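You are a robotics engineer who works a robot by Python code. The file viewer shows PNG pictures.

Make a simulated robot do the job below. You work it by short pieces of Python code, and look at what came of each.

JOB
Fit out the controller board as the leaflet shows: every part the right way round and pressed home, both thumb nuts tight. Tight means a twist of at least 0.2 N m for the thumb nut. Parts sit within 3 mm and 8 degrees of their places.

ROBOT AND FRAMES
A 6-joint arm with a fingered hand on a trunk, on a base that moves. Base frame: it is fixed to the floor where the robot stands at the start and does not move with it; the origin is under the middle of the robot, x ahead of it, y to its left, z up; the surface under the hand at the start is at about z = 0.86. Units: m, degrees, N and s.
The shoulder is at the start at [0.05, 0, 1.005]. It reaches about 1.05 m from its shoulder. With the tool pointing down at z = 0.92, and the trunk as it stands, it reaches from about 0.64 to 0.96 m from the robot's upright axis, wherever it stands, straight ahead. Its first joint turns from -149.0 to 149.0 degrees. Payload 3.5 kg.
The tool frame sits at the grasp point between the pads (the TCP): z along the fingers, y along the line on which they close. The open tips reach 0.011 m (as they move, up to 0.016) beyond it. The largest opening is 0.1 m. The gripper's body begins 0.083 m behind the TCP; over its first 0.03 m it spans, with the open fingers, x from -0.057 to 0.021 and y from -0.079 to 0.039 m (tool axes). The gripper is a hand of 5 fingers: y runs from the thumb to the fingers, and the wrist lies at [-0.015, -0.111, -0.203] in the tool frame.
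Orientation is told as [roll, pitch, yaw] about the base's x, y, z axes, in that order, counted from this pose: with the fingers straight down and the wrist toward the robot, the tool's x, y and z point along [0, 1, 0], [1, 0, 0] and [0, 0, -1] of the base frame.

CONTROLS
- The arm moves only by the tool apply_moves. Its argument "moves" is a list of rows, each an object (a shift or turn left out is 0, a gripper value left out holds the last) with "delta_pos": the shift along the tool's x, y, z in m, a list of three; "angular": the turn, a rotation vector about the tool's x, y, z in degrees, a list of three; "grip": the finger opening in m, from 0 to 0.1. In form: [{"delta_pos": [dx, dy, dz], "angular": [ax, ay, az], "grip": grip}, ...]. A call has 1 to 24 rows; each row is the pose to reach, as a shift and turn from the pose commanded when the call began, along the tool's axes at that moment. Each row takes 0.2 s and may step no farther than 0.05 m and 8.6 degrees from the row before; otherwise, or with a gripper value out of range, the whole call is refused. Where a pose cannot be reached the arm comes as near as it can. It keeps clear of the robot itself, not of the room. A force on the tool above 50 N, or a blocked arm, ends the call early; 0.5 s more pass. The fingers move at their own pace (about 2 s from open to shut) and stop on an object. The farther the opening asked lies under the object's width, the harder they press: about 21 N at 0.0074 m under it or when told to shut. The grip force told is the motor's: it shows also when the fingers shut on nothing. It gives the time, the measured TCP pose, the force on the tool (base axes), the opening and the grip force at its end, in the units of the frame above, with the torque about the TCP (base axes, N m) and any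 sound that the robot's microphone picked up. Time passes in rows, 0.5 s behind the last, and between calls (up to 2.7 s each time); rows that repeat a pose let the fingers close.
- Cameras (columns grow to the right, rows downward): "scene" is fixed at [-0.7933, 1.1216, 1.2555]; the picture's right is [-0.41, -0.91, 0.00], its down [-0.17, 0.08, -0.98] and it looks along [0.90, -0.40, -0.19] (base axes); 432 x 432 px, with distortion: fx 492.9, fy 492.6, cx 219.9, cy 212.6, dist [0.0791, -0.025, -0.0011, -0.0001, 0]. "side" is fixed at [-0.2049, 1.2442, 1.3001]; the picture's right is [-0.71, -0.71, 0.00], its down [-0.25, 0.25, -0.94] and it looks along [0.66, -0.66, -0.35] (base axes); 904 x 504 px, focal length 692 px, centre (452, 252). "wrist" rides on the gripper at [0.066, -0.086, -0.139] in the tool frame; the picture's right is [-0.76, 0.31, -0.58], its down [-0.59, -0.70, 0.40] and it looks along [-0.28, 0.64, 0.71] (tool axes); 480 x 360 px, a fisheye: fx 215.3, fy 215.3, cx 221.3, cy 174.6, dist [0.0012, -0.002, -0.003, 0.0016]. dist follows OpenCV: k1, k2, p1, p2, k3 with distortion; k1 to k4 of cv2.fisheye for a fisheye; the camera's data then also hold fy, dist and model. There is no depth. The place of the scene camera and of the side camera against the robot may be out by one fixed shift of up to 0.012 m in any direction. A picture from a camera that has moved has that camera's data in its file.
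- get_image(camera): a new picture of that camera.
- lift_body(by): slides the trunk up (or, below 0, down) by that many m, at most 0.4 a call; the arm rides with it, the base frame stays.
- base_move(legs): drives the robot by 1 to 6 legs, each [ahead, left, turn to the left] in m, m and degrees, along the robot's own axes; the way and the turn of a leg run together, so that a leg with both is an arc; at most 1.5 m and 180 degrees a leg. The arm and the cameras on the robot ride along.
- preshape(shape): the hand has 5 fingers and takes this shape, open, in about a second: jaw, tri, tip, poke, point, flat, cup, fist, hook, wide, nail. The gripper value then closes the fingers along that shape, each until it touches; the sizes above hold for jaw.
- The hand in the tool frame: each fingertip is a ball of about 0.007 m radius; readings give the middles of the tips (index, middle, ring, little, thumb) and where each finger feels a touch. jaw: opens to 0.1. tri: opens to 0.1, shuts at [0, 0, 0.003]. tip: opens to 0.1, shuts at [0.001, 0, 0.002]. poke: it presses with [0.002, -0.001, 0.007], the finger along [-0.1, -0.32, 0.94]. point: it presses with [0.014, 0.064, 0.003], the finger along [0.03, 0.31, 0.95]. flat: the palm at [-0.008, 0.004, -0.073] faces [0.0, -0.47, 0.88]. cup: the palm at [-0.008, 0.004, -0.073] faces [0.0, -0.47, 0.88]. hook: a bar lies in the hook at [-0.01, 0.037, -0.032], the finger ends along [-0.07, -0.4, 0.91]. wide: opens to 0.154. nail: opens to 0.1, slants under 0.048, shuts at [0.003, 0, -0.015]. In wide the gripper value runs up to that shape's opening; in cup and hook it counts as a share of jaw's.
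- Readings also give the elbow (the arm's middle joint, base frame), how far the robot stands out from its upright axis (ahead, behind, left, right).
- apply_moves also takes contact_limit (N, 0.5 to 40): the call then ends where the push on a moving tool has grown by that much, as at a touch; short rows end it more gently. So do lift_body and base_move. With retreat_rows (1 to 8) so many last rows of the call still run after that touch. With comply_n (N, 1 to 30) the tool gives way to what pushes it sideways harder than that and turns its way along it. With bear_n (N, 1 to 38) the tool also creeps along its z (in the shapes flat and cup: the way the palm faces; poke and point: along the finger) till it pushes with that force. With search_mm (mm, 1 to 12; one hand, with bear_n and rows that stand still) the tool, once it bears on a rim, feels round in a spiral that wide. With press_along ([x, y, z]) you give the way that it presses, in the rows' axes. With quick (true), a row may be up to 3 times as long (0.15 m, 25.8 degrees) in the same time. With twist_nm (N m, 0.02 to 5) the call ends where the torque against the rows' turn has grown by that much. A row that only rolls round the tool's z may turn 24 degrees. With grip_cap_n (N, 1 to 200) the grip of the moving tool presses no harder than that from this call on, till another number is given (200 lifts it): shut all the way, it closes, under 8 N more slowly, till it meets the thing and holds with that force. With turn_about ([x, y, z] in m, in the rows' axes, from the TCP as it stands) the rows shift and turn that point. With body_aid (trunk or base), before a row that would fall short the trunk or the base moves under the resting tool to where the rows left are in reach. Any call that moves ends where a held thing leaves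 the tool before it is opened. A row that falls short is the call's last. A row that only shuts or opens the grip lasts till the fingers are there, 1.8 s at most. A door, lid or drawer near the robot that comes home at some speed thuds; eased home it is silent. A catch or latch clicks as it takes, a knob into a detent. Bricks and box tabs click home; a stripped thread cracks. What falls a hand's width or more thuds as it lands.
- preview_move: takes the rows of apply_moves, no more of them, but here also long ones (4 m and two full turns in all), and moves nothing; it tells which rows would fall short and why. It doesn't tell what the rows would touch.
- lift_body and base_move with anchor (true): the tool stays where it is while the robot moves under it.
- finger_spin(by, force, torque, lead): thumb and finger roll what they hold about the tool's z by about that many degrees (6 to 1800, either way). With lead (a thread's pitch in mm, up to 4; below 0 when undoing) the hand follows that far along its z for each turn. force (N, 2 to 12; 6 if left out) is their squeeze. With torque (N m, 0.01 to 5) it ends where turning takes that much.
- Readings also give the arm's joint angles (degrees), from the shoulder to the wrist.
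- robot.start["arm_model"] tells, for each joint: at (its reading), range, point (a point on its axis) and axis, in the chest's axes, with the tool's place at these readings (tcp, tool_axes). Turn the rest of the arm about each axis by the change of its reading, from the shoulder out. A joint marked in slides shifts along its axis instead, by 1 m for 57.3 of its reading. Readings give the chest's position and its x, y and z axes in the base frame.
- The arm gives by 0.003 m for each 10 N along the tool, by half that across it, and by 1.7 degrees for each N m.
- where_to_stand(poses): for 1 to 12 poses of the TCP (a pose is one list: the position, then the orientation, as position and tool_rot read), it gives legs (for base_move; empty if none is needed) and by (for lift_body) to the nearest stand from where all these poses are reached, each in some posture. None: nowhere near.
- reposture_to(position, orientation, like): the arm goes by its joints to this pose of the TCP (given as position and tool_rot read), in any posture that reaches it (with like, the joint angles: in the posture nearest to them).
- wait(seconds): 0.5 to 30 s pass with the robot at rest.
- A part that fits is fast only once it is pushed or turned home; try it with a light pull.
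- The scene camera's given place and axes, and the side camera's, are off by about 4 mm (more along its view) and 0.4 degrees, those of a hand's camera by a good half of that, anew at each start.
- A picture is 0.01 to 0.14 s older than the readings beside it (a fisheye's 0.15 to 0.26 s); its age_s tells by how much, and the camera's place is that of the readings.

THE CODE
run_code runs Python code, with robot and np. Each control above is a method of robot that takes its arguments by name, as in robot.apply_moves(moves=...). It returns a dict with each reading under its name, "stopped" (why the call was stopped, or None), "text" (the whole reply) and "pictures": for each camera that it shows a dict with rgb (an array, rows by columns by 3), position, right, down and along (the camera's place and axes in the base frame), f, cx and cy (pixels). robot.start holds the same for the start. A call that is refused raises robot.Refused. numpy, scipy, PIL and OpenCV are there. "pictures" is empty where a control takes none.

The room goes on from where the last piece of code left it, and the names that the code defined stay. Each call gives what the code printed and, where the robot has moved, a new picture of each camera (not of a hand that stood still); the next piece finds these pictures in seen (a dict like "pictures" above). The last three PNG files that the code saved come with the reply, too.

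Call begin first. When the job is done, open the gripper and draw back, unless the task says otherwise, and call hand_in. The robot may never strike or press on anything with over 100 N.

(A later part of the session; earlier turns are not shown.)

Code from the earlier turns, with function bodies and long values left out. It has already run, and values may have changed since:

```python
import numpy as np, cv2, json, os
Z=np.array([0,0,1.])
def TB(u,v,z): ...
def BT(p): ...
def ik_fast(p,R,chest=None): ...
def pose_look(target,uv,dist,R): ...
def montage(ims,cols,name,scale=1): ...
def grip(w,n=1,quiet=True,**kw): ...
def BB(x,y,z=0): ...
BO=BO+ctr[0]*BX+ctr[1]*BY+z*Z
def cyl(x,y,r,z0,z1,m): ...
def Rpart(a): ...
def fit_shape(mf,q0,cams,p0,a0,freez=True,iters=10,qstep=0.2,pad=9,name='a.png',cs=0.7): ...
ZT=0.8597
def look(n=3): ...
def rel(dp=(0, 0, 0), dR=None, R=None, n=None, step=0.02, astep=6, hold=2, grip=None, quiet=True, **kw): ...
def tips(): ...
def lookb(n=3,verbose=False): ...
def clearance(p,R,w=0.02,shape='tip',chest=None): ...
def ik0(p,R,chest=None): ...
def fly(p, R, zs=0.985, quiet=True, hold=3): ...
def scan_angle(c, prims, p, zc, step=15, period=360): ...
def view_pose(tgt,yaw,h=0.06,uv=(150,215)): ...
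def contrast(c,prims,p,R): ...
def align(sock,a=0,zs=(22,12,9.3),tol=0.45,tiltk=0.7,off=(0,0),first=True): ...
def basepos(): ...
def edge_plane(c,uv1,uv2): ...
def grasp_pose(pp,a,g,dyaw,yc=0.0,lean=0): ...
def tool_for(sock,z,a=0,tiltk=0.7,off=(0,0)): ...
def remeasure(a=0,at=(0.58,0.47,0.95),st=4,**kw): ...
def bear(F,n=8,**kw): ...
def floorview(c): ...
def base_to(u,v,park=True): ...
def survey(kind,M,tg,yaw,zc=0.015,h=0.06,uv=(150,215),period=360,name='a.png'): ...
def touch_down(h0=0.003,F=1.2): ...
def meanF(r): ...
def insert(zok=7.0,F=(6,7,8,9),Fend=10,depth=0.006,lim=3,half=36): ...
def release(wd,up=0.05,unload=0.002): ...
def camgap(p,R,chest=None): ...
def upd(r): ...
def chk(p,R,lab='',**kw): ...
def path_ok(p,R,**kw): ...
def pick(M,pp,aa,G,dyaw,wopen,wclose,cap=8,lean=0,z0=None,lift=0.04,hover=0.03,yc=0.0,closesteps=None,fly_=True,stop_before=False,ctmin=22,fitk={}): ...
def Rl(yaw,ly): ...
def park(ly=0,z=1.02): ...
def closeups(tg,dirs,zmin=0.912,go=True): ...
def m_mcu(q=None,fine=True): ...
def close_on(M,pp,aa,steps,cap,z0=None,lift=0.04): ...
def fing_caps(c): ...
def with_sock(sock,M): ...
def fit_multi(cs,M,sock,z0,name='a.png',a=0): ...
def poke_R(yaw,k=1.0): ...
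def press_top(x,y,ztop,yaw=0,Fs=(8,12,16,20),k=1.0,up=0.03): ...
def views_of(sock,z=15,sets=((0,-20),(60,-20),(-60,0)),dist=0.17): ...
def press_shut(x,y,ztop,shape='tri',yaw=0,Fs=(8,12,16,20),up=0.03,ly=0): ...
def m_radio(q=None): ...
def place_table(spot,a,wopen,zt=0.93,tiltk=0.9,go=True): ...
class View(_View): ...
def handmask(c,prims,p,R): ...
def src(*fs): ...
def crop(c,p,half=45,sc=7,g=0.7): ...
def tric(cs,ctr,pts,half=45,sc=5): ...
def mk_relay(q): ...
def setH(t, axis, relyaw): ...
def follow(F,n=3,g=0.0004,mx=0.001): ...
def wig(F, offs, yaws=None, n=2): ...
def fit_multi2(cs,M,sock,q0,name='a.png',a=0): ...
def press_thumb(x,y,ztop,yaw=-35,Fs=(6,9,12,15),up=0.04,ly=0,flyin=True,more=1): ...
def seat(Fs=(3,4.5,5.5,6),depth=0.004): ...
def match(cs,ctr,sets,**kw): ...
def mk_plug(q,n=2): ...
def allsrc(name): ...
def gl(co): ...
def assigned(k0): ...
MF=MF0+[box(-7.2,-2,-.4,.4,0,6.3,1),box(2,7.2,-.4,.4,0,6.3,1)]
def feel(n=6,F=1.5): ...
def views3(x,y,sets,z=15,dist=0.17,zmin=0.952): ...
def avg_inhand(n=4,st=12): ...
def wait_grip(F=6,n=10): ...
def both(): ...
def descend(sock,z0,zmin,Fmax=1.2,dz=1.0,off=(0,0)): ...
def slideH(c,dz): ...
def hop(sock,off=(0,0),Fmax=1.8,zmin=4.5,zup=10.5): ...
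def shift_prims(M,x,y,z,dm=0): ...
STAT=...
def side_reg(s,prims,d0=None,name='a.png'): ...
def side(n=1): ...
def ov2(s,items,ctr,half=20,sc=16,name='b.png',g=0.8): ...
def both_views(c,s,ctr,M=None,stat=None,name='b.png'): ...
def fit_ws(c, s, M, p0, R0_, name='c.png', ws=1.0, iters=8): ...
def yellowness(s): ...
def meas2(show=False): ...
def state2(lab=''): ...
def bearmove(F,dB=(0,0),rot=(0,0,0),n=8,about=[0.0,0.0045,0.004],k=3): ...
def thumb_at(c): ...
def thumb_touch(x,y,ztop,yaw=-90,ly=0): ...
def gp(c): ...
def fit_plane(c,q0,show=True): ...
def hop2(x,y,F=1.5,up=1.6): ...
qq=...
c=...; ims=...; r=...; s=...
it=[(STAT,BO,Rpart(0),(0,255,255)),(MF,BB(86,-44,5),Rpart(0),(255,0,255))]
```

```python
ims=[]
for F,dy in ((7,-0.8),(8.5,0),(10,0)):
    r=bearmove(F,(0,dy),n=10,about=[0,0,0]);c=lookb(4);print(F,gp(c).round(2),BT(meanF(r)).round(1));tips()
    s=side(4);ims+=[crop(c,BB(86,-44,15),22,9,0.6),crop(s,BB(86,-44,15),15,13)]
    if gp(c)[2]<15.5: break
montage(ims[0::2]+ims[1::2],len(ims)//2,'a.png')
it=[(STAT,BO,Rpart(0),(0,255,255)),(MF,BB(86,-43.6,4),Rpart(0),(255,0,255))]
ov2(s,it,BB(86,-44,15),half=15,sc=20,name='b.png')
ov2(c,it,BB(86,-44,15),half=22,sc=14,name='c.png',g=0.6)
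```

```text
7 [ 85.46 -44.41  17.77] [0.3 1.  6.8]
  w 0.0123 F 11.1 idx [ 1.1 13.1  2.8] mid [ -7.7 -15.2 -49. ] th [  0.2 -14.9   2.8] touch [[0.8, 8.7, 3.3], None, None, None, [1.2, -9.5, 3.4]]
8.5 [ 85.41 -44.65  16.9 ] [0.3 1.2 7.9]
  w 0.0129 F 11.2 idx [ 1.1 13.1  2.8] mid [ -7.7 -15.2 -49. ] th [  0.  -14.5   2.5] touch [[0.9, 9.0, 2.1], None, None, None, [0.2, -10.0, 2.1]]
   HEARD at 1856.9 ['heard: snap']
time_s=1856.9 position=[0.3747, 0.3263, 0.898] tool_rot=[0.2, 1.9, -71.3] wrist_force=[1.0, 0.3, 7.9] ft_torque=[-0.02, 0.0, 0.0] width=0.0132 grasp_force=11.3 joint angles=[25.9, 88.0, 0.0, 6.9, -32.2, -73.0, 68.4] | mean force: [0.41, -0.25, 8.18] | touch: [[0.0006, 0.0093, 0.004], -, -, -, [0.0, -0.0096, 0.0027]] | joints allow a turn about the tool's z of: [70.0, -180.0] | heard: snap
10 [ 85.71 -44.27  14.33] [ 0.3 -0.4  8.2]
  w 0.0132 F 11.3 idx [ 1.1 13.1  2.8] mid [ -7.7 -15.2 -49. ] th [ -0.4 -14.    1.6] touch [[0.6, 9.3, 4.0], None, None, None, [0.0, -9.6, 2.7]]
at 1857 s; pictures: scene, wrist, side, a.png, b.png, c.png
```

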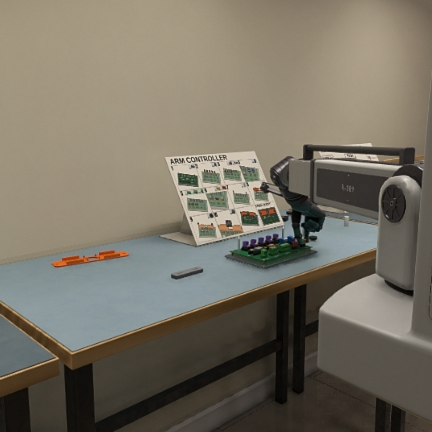

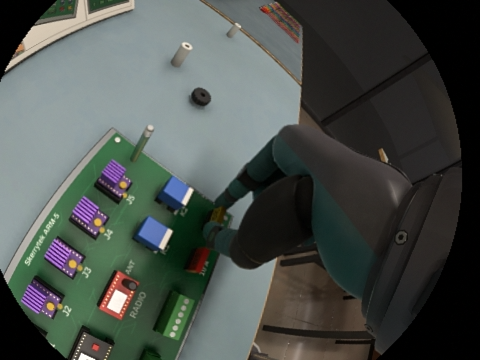

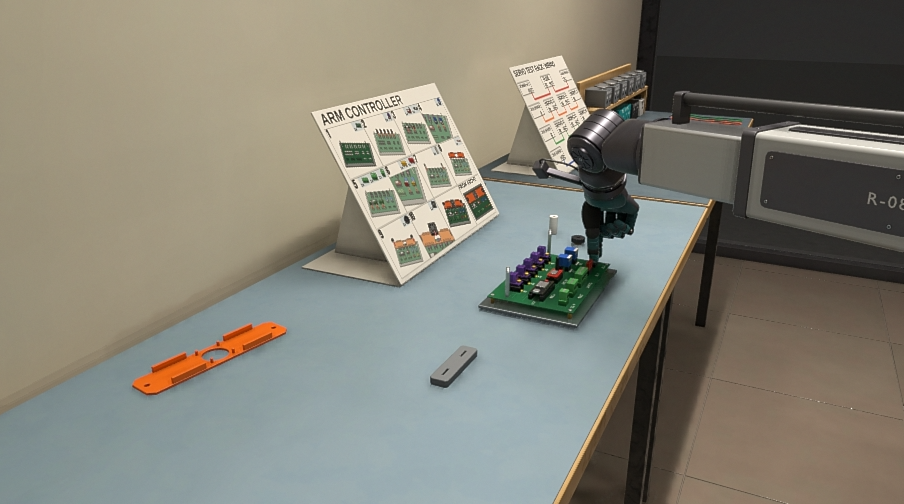

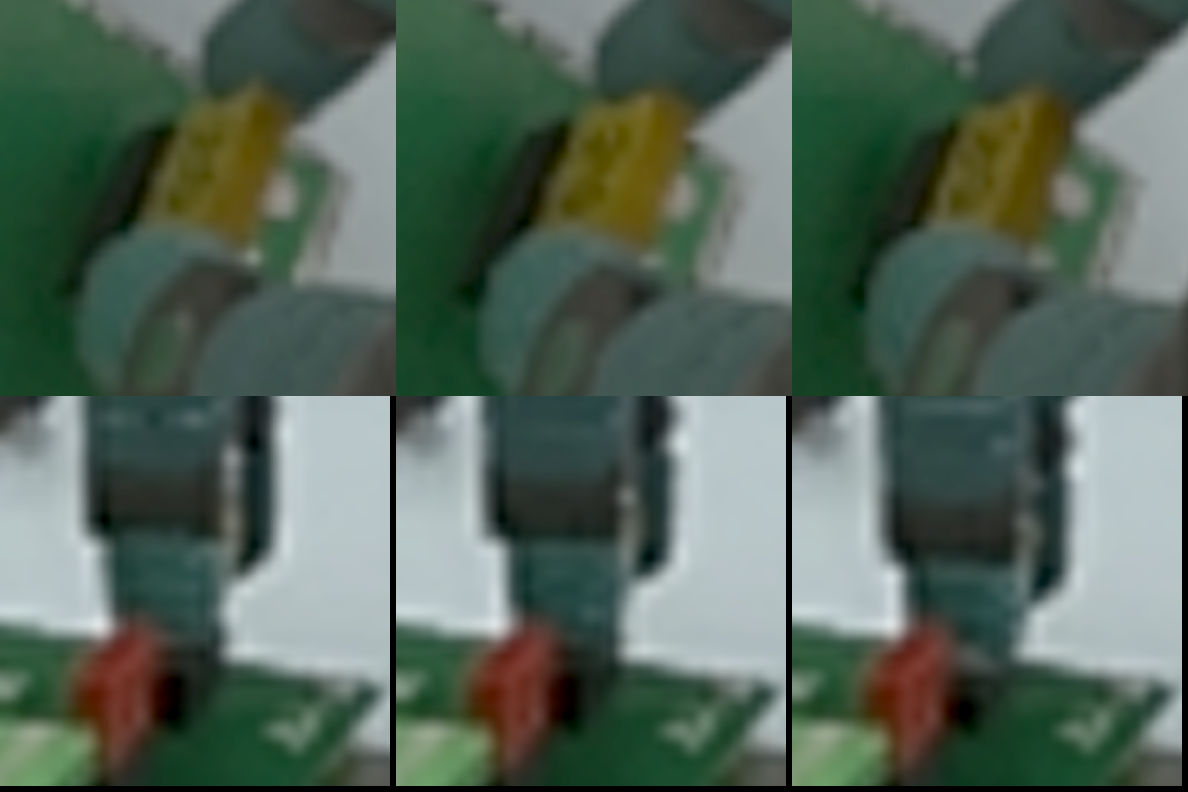

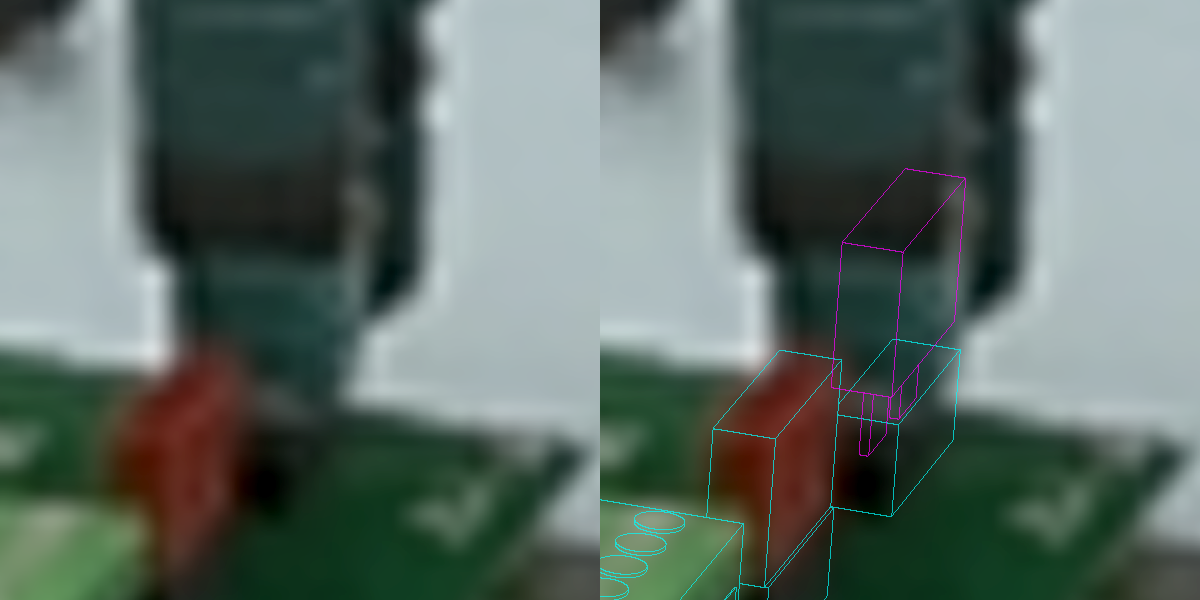

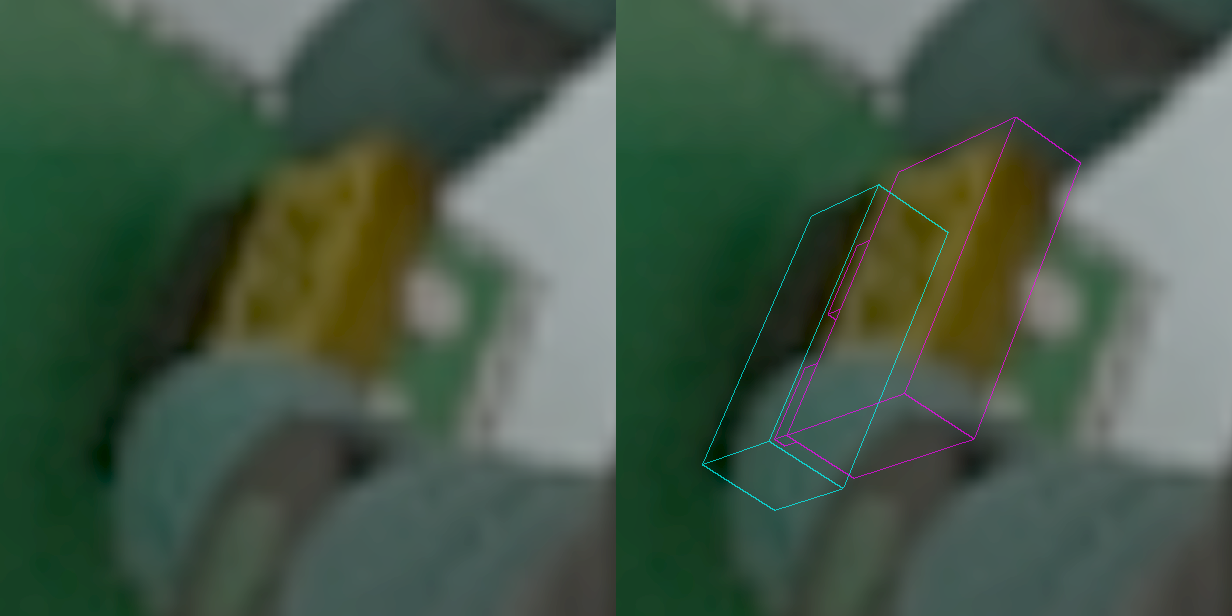

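```python
rel([0,0,0.0025],hold=1)
release(0.0215,up=0.06,unload=0)
cs=views3(86,-44,((45,-15),(0,0),(-60,0)))
q=fit_multi2(cs,MF,'20A',[0,0.5,1.5,0,0,0])
qr=fit_multi2(cs,MF,'10A',[0,0,1.3,0,0,0],name='b.png')
```

```text
w 0.0245 F 0.1 idx [ 0.3 18.   4.1] mid [ -7.5 -14.9 -42. ] th [  0.1 -19.3   3. ] touch None
20A offset [0.21 0.95] z 1.74 rot [2.3 4.  0.1] rms 6.7 sd [0.17 0.15 0.11 0.47 0.53 0.27]
10A offset [-0.72  2.12] z 1.44 rot [ 6.  -0.   0.7] rms 5.0 sd [0.16 0.15 0.11 0.46 0.51 0.22]
at 1879 s; pictures: scene, wrist, side, a.png, b.png
```

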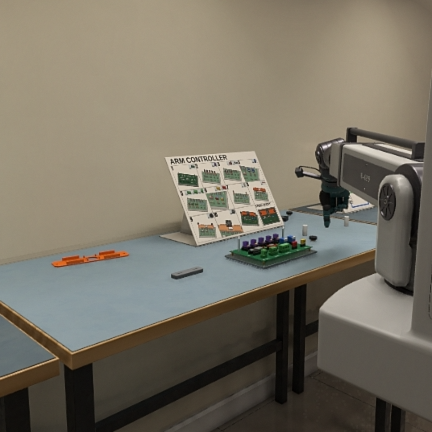

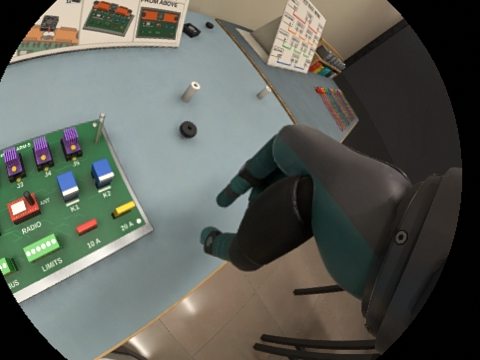

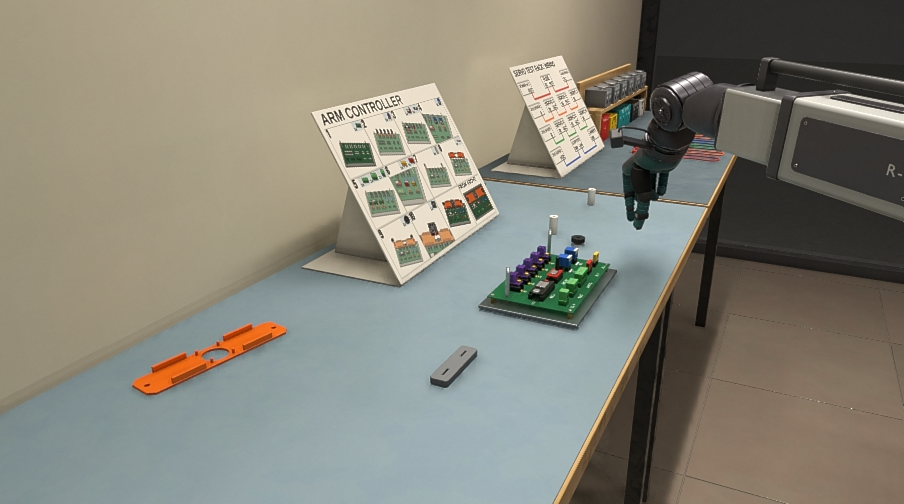

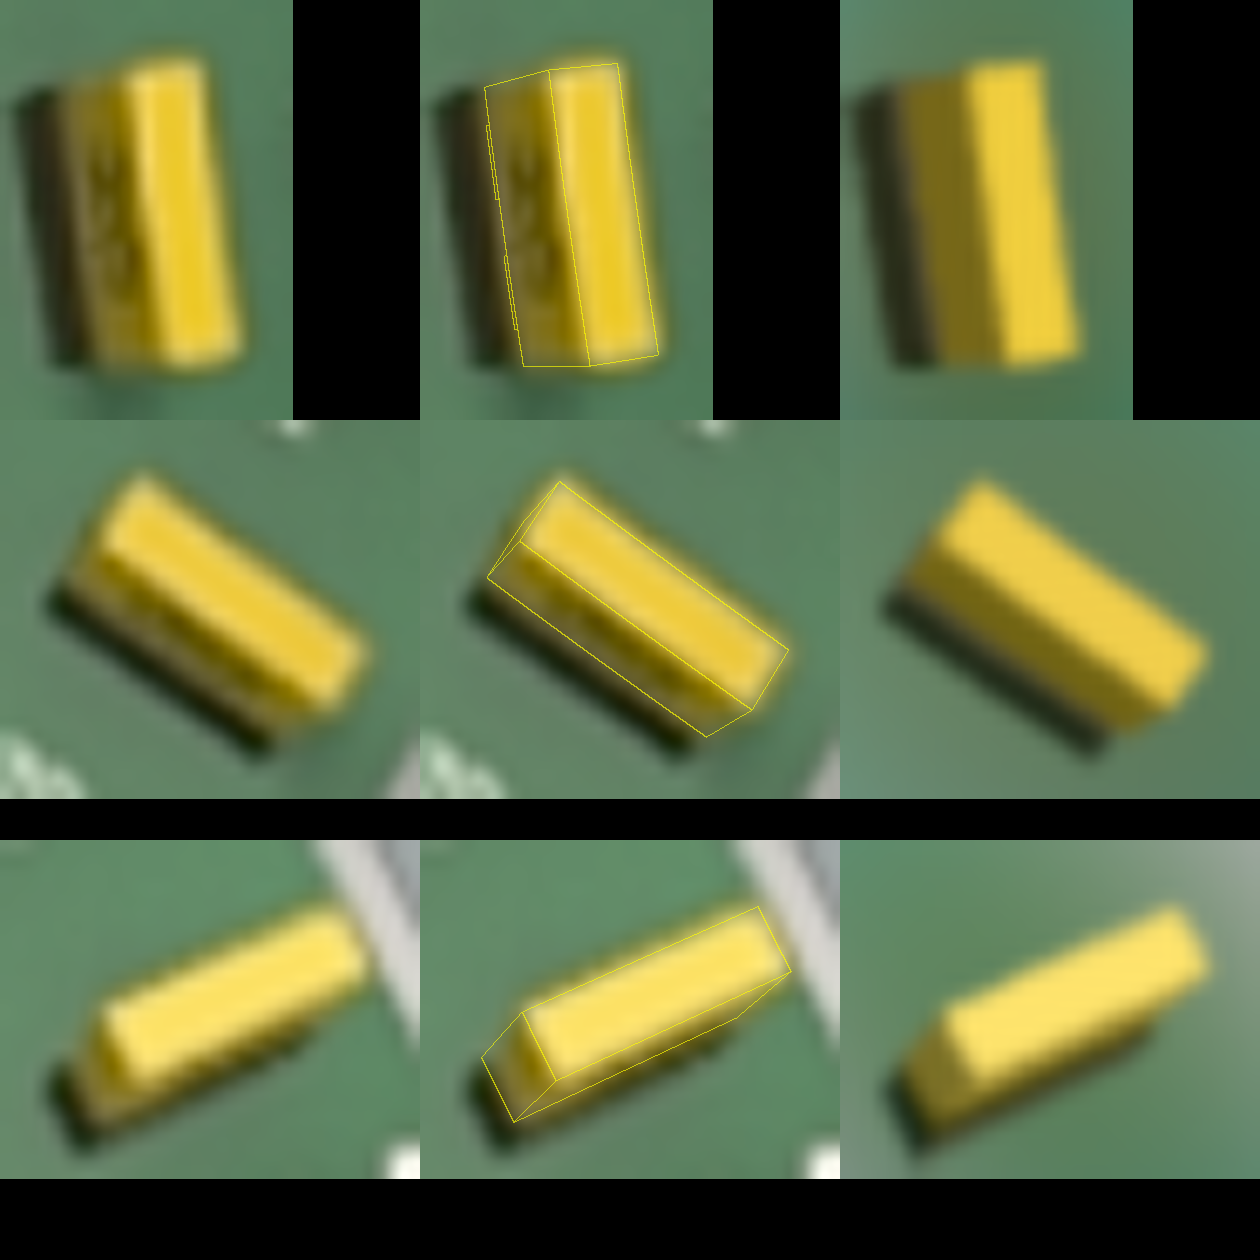

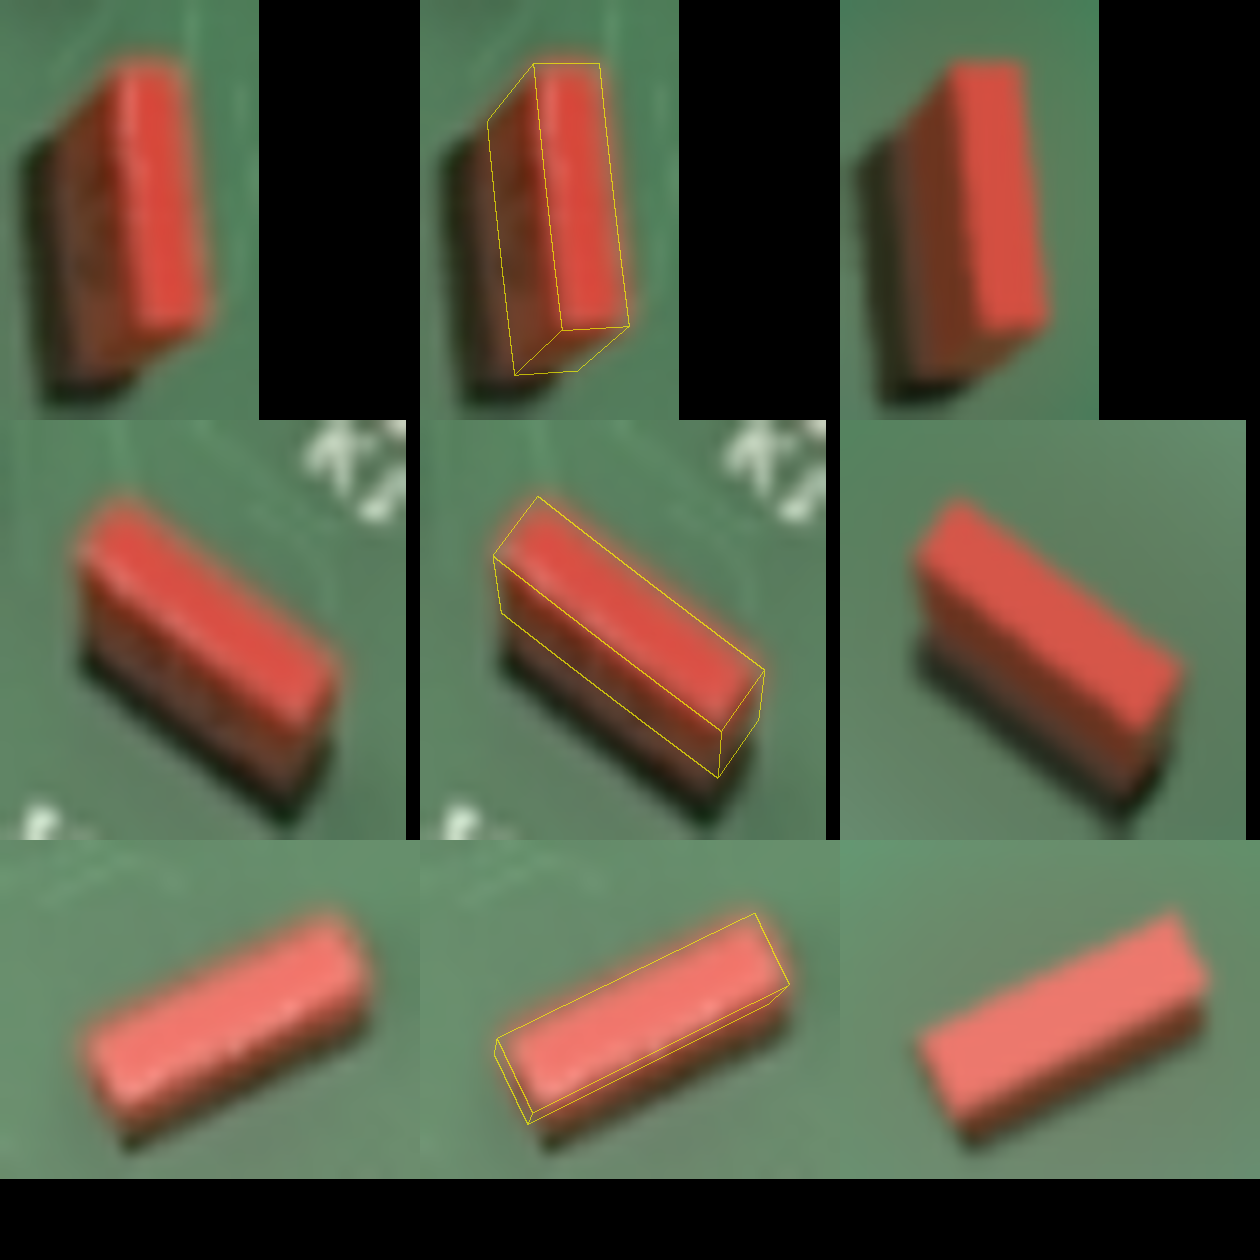

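```python
sn=press_thumb(84.0,-43.8,20.8,yaw=-90,Fs=(6,10,13))
cs=views3(86,-44,((45,-15),(0,0),(-60,0)))
q=fit_multi2(cs,MF,'20A',[0,0.5,1.5,0,0,0])
```

```text
w 0.0047 F 0.1 idx [ 1.1 13.8  3. ] mid [ -8.3 -11.2 -31.7] th [ 0.6 -8.2  4.3] touch None
time_s=1895.9 position=[0.3765, 0.3242, 0.914] tool_rot=[0.0, 0.6, -71.1] wrist_force=[-0.3, -0.1, 0.6] ft_torque=[0.0, -0.04, 0.03] width=0.0002 grasp_force=8.1 joint angles=[25.6, 89.3, 0.0, 6.8, -33.6, -73.7, 68.0] STOPPED:stopped in row 4: the force on the tool changed by as much as was asked; the commanded pose now lies on the row's line, as far along as the tool got | joints allow a turn about the tool's z of: [70.0, -180.0] | stopped in row 4: the force on the tool changed by as much as was asked; the commanded pose now lies on the row's line, as far along as the tool got
touch at [ 84.  -44.   21.1]
6 [ 83.9 -44.6  19.4] [0.8 0.5 4.8]
10 [ 83.4 -44.1  18.8] [0.8 1.7 9.1]
13 [ 83.3 -43.5  18.4] [ 0.6  2.6 13.1]
  w 0.0002 F 8.2 idx [3.4 6.7 1.2] mid [ -8.1 -15.4 -48.2] th [ 0.4 -4.1  2.9] touch [None, None, None, None, [1.6, -3.2, 7.9]]
20A offset [-0.    1.67] z 1.07 rot [4.5 0.4 0.2] rms 6.2 sd [0.16 0.15 0.1  0.47 0.5  0.22]
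at 1920 s; pictures: scene, wrist, side, a.png
```

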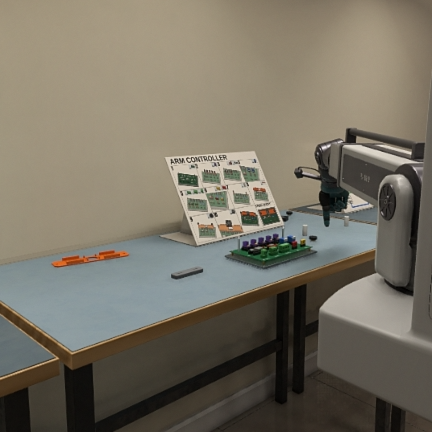

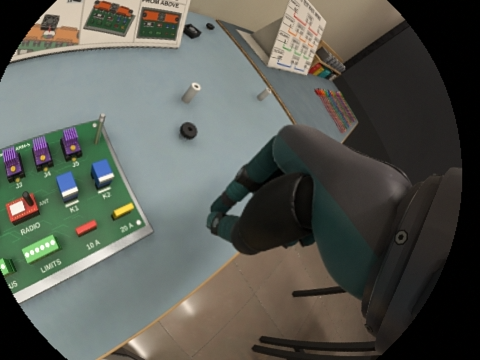

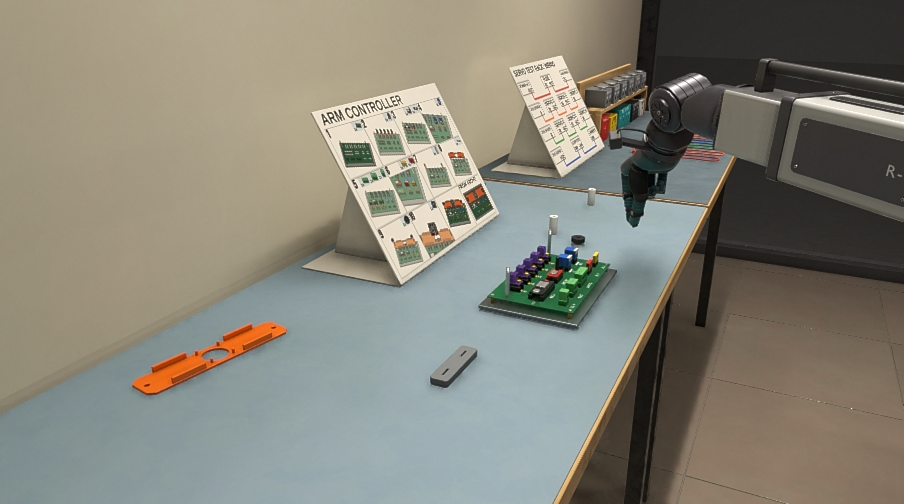

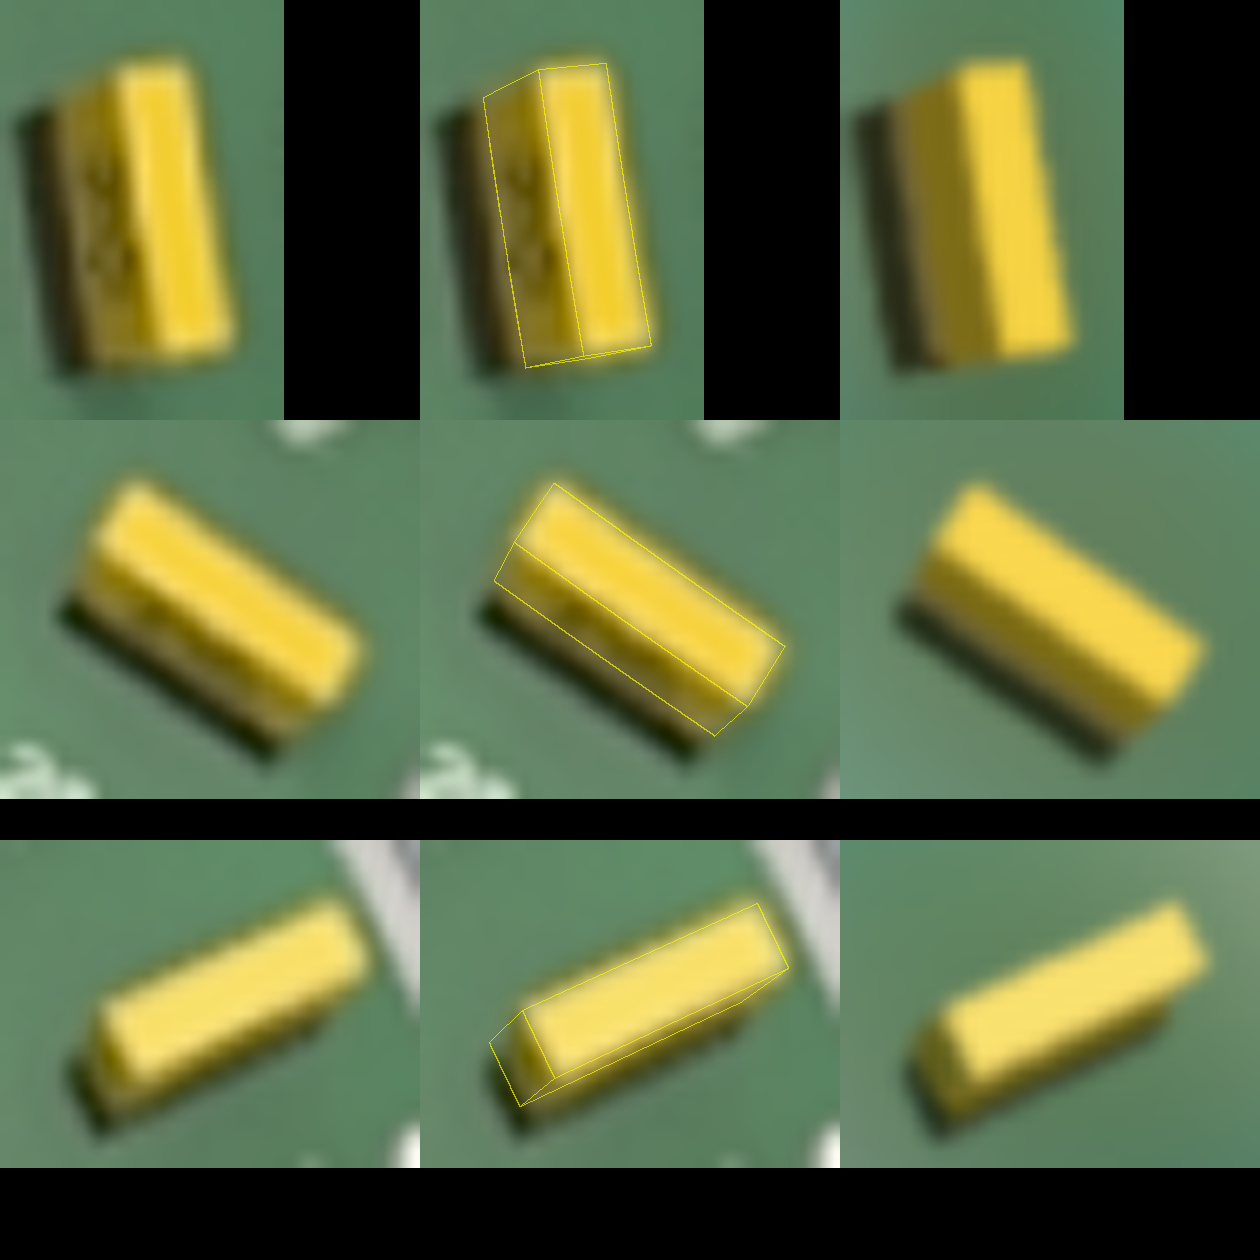

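```python
base_to(-0.139,0.0)
def views_t(tg,sets,dist=0.16,zmin=0.93,uv=(130,200),n=4):
    cs=[]
    for yw,ly in sets:
        R=Rl(yw,ly);p=pose_look(tg,uv,dist,R);p[2]=max(p[2],zmin)
        cl=clearance(p,R)
        if ik0(p,R)[1]>3 and camgap(p,R)[0]>0.08 and min(cl.values())>0.012 and 0.485<ik_fast(p,R)[0]<0.8: fly(p,R,zs=max(0.975,zmin+0.015));cs.append(look(n))
        else: print('skip',yw,ly,cl,ik_fast(p,R)[0])
    return cs
tg=TB(0.565,0.03,ZT+0.01)
cs=views_t(tg,((40,-15),(0,0),(-60,0)),dist=0.18,zmin=0.94)
montage([crop(c,tg,80,3,0.7) for c in cs],3,'a.png')
```

```text
base (array([-0.1414,  0.0052]), 17.1) tcp [0.5286 0.0011 1.0239]
at 1941 s; pictures: scene, wrist, side, a.png
```

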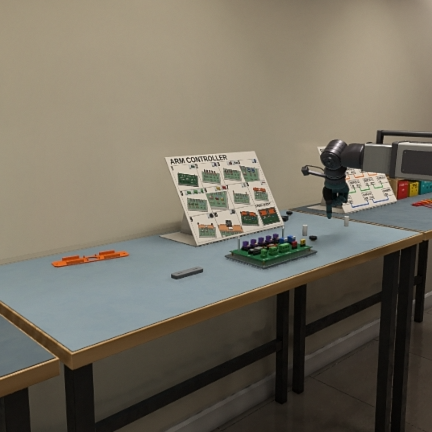

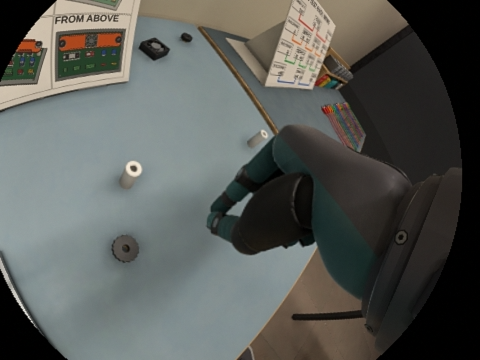

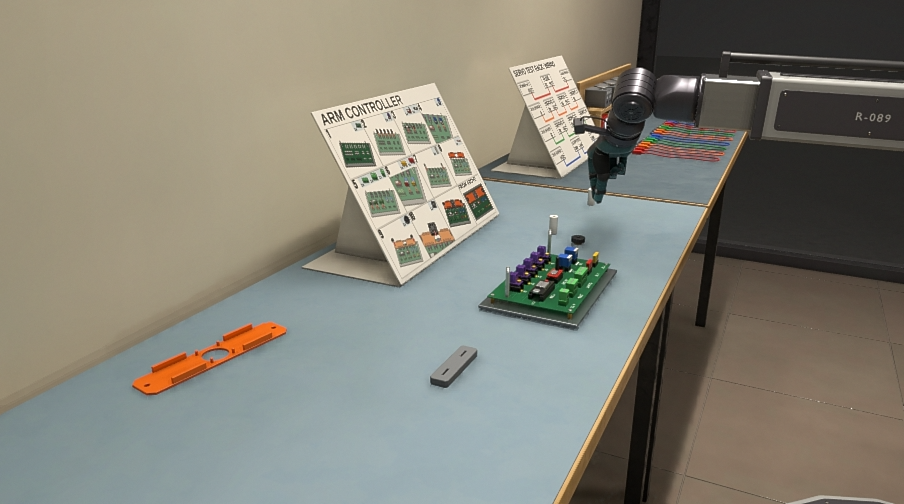

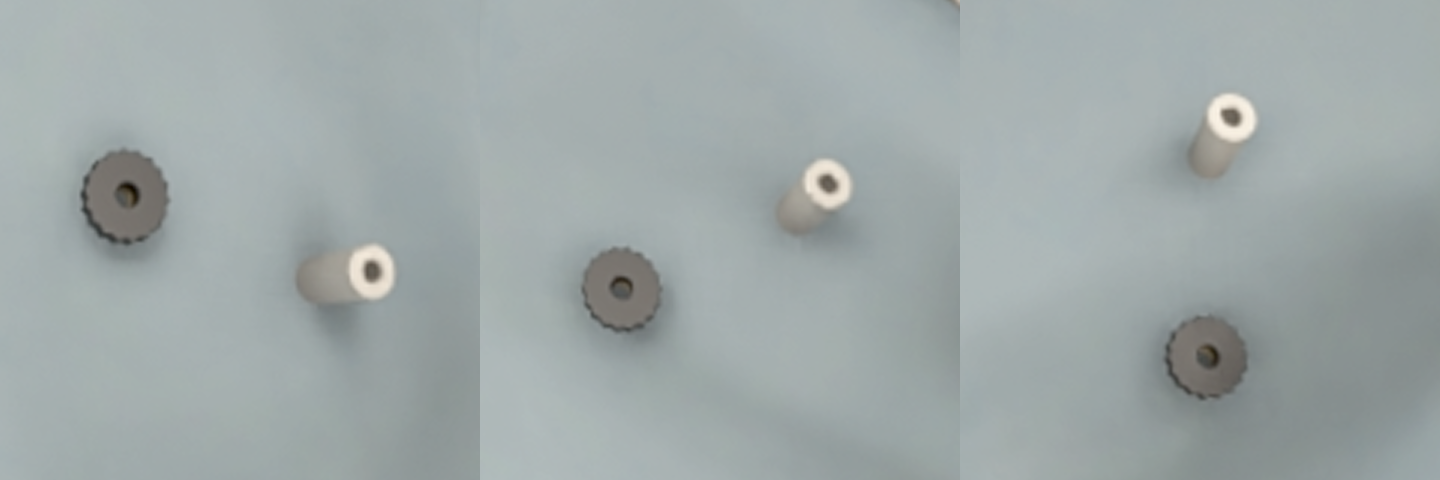

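```python
ps,e=tric(cs,tg,[(372,271),(828-480,183),(1231-960,117)],half=80,sc=3);print(BT(ps),e,(ps[2]-ZT)*1000)
pn,e=tric(cs,tg,[(127,194),(622-480,287),(1208-960,356)],half=80,sc=3);print(BT(pn),e,(pn[2]-ZT)*1000)
mfs=lambda q:[cyl(0,0,q[0],0,q[1],0),cyl(0,0,q[2],q[1]-0.5,q[1]+0.02,1)]
qs,pS,_=fit_shape(mfs,[6,(ps[2]-ZT)*1000,2.7],cs,np.r_[ps[:2],ZT],0,freez=False,name='a.png')
qn,pN,_=fit_shape(mfs,[11,(pn[2]-ZT)*1000,2.7],cs,np.r_[pn[:2],ZT],0,freez=False,name='b.png')
s=side(4);montage([crop(s,pS+0.015*Z,20,12),crop(s,pN,20,12)],2,'c.png')
```

```text
[0.5913 0.0122 0.8975] 0.3302718175580442 37.78221084487898
[0.5311 0.0478 0.8767] 0.44187834825060335 16.984100895123923
q [ 7.98 37.61  3.32] p [0.5564 0.2011 0.8597] [0.5915 0.0121 0.8597] a 0.0 rms 5.77 cam [[0.27, -0.02, 0.39], [-0.25, -0.27, 0.41], [-0.01, 0.29, -0.17]]
q [12.51 13.64  3.7 ] p [0.4883 0.2156 0.8597] [0.5317 0.0477 0.8597] a 0.0 rms 5.39 cam [[-0.11, -0.63, -0.36], [-0.28, -0.33, -0.45], [0.39, 0.96, -0.8]]
at 1941 s; pictures: a.png, b.png, c.png
```

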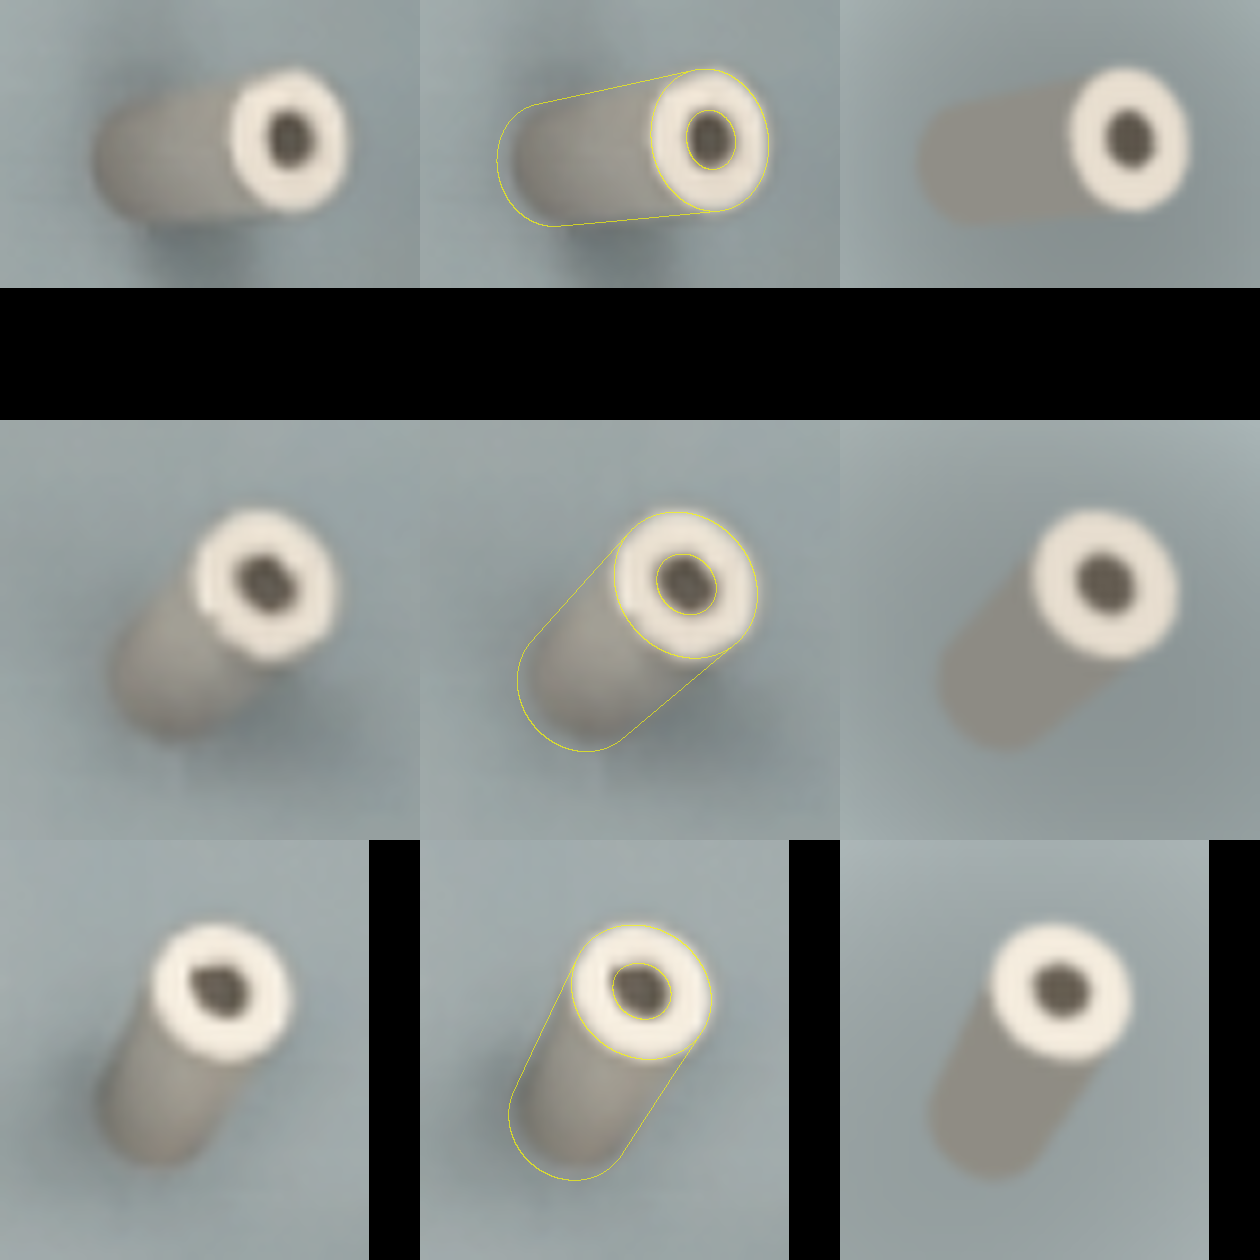

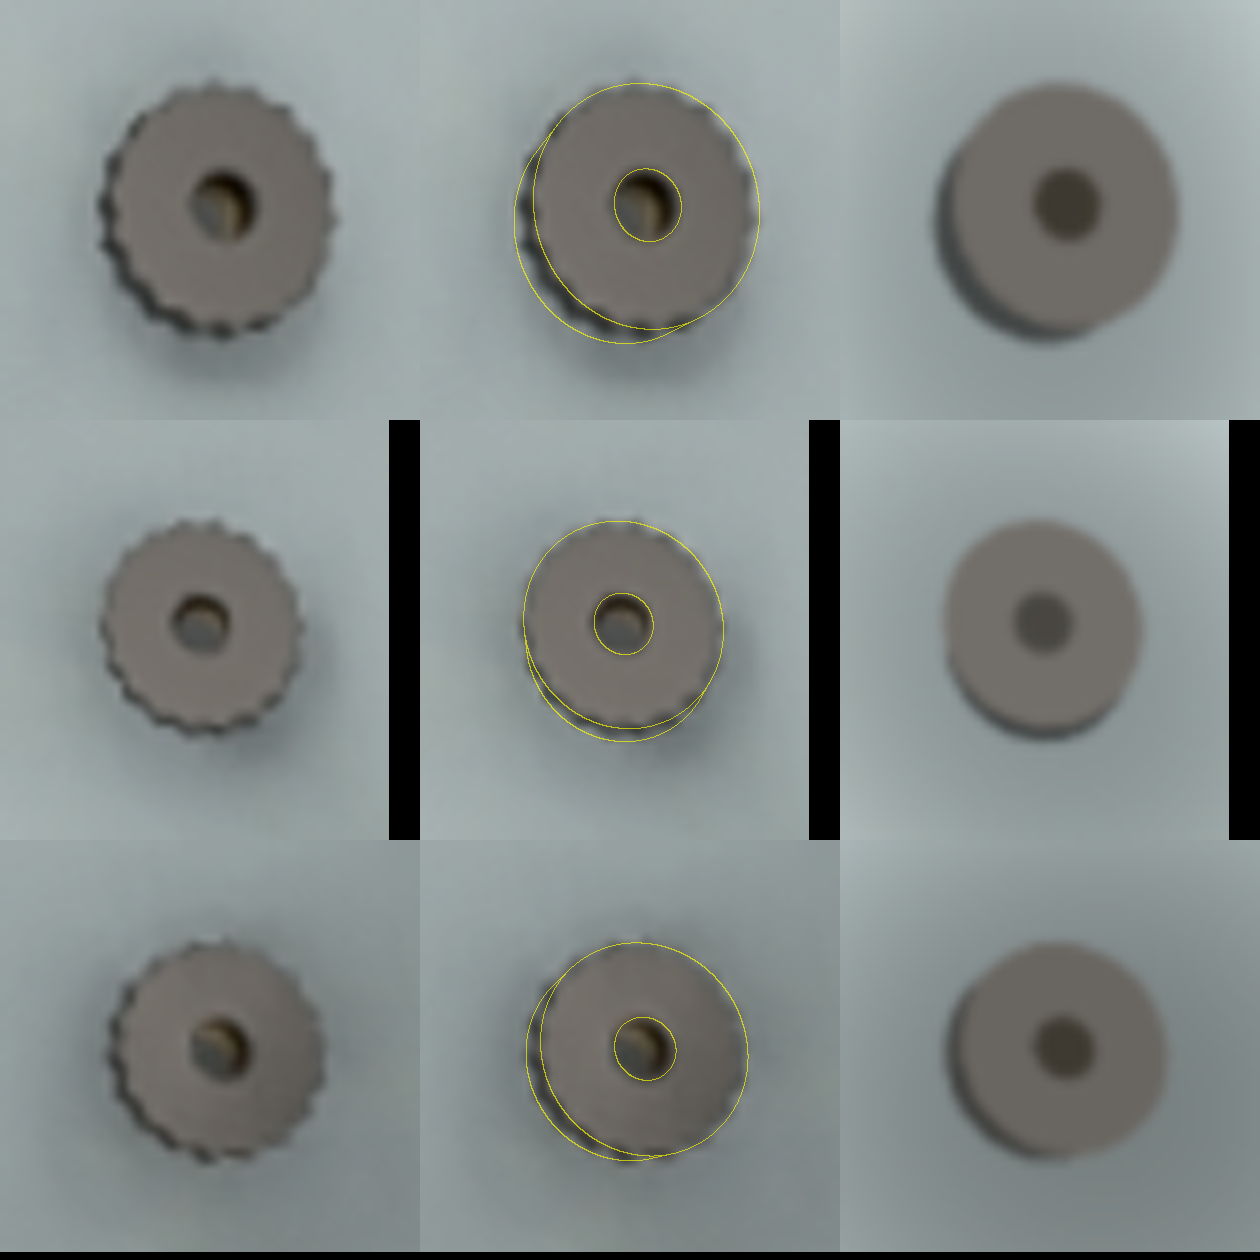

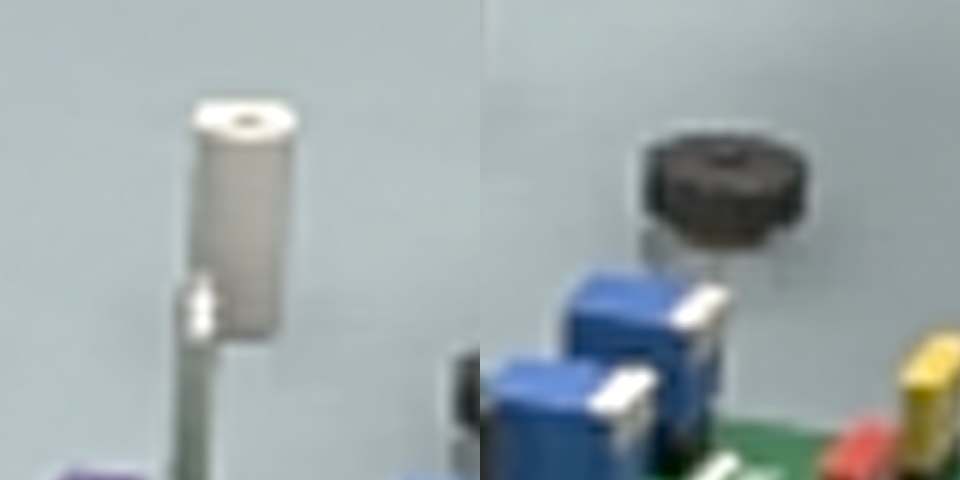

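```python
qs,pS,_=fit_shape(mfs,[7.9,33,3.3],cs,pS+0.004*Z,0,freez=True,name='a.png')
qs2,pS2,_=fit_shape(mfs,qs,[s],pS*[1,1,0]+ZT*Z,0,freez=False,name='b.png',pad=4)
for c in cs: print(c['tp'].round(4),(c['p']-c['tp']).round(4)*1000)
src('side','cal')
```

```text
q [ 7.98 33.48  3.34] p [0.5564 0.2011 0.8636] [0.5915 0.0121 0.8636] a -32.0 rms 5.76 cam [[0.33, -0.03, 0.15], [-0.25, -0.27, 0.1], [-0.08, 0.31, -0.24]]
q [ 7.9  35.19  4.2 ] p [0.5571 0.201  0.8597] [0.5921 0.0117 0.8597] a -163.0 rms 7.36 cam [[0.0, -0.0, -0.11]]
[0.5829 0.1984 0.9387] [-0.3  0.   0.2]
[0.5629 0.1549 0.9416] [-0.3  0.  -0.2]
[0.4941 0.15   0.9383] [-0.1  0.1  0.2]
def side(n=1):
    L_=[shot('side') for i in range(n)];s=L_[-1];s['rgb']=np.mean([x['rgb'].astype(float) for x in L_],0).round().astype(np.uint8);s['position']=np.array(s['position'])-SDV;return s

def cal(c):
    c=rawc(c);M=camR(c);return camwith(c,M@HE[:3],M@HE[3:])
at 1941 s; pictures: a.png, b.png
```

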